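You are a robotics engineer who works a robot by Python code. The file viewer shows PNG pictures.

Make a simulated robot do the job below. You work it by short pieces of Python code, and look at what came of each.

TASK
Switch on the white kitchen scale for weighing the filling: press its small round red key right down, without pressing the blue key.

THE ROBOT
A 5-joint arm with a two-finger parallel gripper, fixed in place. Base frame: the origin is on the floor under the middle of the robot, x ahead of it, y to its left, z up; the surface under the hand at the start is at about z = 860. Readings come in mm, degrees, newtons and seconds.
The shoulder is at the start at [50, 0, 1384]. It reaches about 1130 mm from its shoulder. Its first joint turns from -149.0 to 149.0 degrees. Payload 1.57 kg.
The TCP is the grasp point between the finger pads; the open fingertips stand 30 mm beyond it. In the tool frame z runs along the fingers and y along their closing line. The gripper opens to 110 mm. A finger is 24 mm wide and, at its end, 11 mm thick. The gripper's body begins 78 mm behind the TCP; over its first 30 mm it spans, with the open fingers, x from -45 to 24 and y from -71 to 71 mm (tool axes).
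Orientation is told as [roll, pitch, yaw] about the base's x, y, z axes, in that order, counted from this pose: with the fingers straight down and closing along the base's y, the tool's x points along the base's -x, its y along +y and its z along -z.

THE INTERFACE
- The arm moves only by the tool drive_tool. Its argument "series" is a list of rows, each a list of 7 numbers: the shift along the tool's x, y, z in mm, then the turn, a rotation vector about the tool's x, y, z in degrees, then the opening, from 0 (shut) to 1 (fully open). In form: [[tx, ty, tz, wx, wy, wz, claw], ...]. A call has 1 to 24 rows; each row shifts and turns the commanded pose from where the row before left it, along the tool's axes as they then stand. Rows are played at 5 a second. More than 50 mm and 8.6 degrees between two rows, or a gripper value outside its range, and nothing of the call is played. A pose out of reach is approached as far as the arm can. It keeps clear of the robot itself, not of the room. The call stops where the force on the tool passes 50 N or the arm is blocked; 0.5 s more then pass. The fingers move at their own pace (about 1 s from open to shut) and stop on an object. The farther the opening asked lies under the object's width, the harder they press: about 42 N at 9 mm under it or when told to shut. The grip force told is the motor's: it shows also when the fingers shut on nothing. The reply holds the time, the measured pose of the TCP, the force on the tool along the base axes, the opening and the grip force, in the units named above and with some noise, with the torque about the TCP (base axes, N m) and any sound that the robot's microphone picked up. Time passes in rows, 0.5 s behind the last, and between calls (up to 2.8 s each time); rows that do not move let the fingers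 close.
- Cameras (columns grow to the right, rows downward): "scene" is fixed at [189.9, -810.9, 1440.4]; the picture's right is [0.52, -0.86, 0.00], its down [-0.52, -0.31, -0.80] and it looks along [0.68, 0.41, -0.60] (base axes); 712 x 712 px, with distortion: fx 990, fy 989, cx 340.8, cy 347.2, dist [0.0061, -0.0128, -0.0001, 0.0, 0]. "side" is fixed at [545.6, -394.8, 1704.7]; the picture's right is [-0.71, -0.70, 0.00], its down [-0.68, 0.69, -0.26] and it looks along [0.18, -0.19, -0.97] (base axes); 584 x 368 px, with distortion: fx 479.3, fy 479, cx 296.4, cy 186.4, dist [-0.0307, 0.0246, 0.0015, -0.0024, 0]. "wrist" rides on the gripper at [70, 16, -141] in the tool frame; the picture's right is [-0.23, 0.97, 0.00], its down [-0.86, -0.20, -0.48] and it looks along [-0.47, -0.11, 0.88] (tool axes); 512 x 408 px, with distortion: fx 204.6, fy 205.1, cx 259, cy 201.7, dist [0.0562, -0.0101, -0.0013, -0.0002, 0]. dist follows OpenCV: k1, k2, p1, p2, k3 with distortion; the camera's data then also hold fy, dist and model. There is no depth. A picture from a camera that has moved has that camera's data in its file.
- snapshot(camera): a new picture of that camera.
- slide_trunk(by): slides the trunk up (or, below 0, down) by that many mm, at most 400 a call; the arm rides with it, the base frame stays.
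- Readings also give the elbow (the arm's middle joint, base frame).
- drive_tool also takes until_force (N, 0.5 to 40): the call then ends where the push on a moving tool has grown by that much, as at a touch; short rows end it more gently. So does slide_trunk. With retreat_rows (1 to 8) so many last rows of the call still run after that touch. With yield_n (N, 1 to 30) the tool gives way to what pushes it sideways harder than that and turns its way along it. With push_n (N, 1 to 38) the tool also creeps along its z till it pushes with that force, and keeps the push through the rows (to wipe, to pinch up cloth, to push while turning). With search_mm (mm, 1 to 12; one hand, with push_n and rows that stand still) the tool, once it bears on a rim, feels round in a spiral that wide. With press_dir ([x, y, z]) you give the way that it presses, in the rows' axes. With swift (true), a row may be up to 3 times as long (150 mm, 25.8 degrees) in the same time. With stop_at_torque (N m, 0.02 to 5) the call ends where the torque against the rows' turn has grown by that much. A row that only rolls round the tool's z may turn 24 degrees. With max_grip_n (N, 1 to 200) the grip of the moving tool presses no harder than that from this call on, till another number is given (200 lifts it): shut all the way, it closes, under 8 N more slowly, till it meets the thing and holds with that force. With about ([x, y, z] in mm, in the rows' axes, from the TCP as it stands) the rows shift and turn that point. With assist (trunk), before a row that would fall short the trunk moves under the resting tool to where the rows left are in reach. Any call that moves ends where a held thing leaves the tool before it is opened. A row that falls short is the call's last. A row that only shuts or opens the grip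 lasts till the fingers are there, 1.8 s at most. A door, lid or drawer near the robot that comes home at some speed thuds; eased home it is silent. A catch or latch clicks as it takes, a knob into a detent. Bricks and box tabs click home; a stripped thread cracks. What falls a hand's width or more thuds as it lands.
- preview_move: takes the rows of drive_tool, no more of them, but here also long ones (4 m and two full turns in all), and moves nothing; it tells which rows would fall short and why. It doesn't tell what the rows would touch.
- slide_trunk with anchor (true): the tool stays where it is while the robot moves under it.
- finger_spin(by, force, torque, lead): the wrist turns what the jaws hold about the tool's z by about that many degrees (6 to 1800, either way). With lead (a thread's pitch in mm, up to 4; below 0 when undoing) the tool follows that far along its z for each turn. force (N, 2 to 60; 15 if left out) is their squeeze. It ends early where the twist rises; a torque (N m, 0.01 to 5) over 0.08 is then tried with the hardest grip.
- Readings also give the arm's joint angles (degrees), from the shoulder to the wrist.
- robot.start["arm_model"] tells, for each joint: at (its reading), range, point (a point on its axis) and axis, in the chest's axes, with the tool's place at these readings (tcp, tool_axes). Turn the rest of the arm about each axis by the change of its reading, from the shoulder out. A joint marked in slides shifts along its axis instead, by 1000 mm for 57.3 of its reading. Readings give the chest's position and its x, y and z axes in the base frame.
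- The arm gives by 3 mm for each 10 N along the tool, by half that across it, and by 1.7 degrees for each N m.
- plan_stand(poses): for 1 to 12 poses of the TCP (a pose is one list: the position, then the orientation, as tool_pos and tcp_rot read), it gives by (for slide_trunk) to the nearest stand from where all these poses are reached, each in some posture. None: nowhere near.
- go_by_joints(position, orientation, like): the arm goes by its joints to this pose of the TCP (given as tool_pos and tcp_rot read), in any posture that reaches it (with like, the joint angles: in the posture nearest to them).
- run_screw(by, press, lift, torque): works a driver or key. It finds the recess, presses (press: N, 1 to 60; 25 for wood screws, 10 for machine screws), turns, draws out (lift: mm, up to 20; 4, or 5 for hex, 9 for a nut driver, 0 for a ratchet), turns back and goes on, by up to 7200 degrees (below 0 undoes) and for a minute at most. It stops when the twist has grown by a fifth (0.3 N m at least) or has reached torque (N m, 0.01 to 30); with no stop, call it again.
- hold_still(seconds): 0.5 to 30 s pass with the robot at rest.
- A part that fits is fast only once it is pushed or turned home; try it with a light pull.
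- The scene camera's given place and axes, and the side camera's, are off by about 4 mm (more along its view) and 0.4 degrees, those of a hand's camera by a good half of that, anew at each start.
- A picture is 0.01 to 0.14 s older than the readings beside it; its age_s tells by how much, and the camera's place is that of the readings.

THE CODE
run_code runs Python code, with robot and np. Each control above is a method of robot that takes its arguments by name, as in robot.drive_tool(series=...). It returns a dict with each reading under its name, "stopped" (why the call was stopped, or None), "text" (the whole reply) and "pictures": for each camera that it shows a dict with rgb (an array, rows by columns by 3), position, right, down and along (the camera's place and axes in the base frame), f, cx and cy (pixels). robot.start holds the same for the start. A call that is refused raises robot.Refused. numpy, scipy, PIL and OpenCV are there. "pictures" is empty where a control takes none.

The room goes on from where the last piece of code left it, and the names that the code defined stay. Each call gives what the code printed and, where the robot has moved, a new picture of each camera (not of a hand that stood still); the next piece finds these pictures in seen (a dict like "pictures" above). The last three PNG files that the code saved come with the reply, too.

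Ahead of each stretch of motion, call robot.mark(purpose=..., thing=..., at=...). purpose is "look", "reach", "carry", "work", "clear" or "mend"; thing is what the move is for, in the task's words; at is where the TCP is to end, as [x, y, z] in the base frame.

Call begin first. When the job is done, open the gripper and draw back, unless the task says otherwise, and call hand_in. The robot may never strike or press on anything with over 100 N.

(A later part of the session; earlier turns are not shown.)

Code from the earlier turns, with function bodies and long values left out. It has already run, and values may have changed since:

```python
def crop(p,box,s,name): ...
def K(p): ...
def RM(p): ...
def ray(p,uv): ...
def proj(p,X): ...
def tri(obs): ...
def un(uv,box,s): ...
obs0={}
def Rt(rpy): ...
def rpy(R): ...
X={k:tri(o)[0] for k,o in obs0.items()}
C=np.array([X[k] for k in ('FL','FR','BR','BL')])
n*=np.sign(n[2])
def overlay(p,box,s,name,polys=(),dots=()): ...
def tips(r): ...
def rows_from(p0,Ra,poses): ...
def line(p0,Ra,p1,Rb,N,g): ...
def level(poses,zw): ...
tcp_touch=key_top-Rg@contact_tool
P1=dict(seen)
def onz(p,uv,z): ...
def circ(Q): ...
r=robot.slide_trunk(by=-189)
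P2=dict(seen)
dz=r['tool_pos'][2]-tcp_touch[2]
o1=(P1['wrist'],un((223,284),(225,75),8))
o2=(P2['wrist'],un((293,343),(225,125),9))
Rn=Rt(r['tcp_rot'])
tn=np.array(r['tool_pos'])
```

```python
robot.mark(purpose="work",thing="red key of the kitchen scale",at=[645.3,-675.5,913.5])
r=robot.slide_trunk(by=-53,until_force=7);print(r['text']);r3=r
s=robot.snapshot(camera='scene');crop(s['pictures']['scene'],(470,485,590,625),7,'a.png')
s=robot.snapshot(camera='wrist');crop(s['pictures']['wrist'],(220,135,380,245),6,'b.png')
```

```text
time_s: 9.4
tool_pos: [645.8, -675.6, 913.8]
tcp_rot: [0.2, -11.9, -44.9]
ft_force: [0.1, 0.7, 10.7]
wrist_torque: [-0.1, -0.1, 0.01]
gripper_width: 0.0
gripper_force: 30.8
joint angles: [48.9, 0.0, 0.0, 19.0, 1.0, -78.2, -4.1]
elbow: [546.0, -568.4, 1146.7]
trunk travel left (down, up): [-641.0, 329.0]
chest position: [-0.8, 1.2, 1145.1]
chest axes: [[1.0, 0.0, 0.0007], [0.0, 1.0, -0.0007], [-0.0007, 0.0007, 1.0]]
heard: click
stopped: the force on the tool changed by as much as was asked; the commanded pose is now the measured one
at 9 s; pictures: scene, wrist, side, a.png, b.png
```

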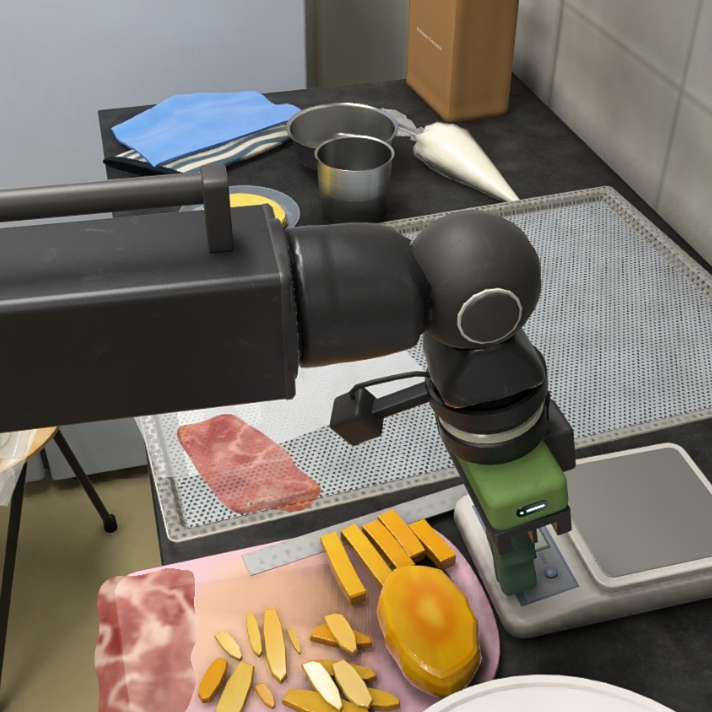

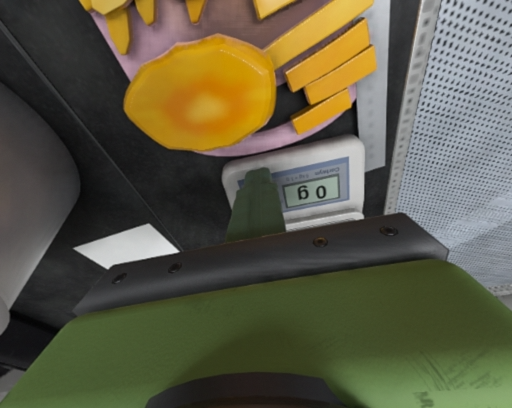

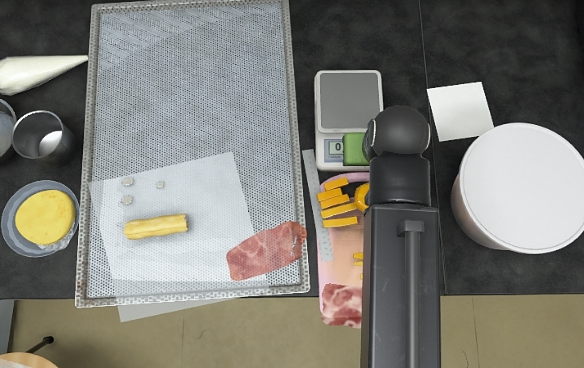

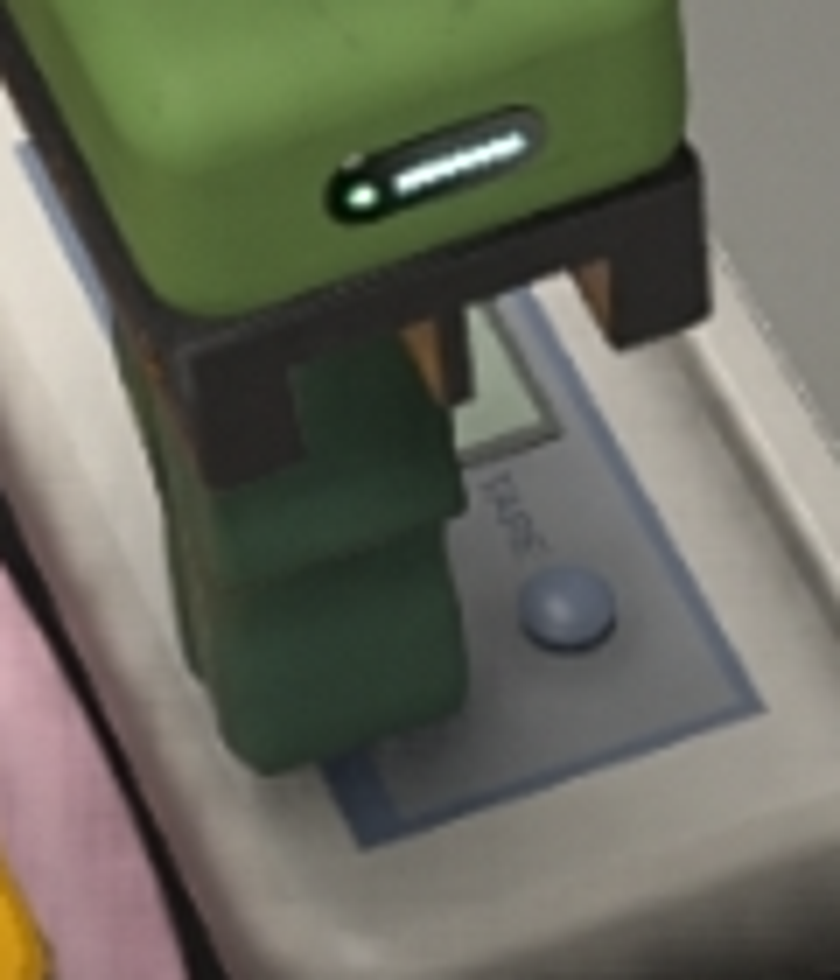

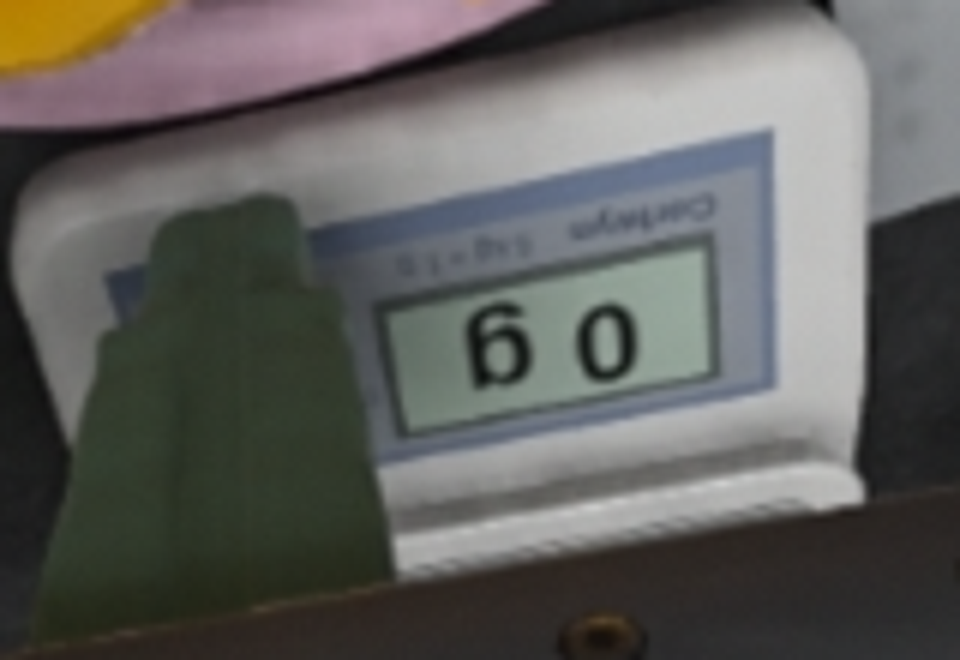

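```python
back=np.array([-0.66,0.75,0])*50
robot.mark(purpose="clear",thing="red key of the kitchen scale",at=[float(x) for x in np.array(r['tool_pos'])+[0,0,130]+back])
r=robot.slide_trunk(by=130);print(r['text'])
pa=np.array(r['tool_pos']);Ra=Rt(r['tcp_rot'])
rows=rows_from(pa,Ra,line(pa,Ra,pa+back,Ra,5,1))
pv=robot.preview_move(series=rows)['text'];print(pv)
if r['stopped'] is None and 'every row' in pv:
    r=robot.drive_tool(series=rows);print(r['text'])
s=robot.snapshot(camera='scene');crop(s['pictures']['scene'],(450,470,610,650),5,'a.png')
```

```text
time_s: 11.4
tool_pos: [646.1, -675.2, 1042.0]
tcp_rot: [0.1, -11.6, -44.9]
ft_force: [0.3, -0.2, -0.1]
wrist_torque: [0.0, 0.0, 0.02]
gripper_width: 0.0
gripper_force: 30.5
joint angles: [48.9, 0.0, 0.0, 19.1, 1.0, -78.5, -4.1]
elbow: [546.5, -567.7, 1277.0]
trunk travel left (down, up): [-771.0, 199.0]
chest position: [0.1, -0.5, 1275.3]
chest axes: [[1.0, 0.0, 0.0001], [0.0, 1.0, 0.0], [-0.0001, 0.0, 1.0]]
every row is in reach
time_s: 12.9
tool_pos: [613.6, -638.3, 1043.1]
tcp_rot: [0.3, -11.7, -45.0]
ft_force: [0.2, 0.6, -0.5]
wrist_torque: [0.02, 0.0, 0.01]
gripper_width: 109.8
gripper_force: 0.1
joint angles: [48.8, 0.0, 0.0, 16.3, 1.0, -78.4, -4.1]
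elbow: [514.0, -531.9, 1274.3]
joints allow a turn about the tool's z of: [170.0, -160.0]
trunk travel left (down, up): [-771.0, 199.0]
chest position: [-1.4, 0.3, 1276.2]
chest axes: [[1.0, 0.0, 0.0001], [0.0, 1.0, 0.0], [-0.0001, 0.0, 1.0]]
at 13 s; pictures: scene, wrist, side, a.png
```

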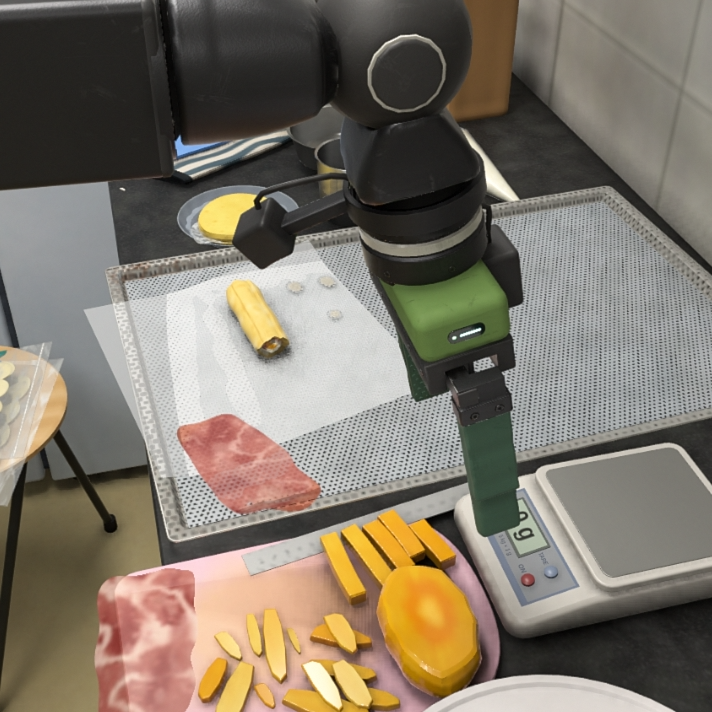

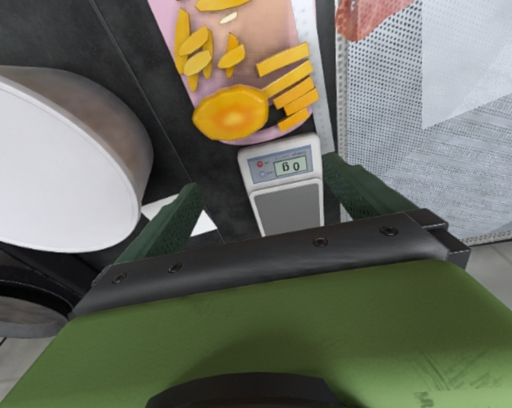

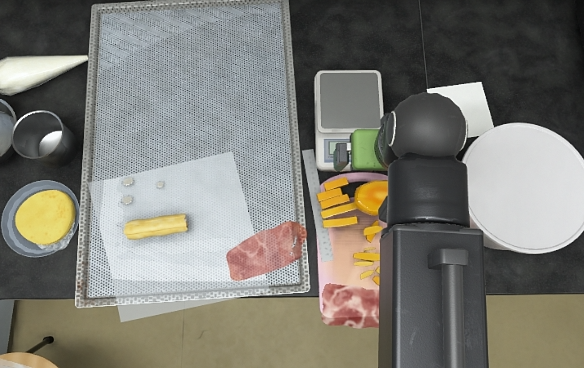

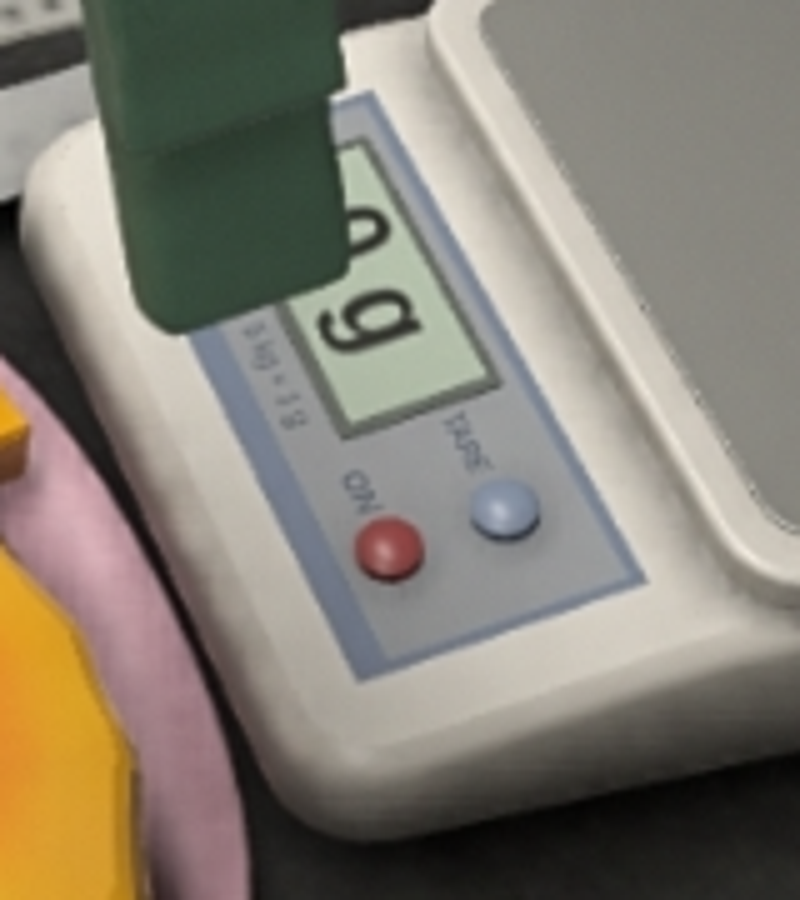

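Request:
hand_in()

```text
Handed in.
```

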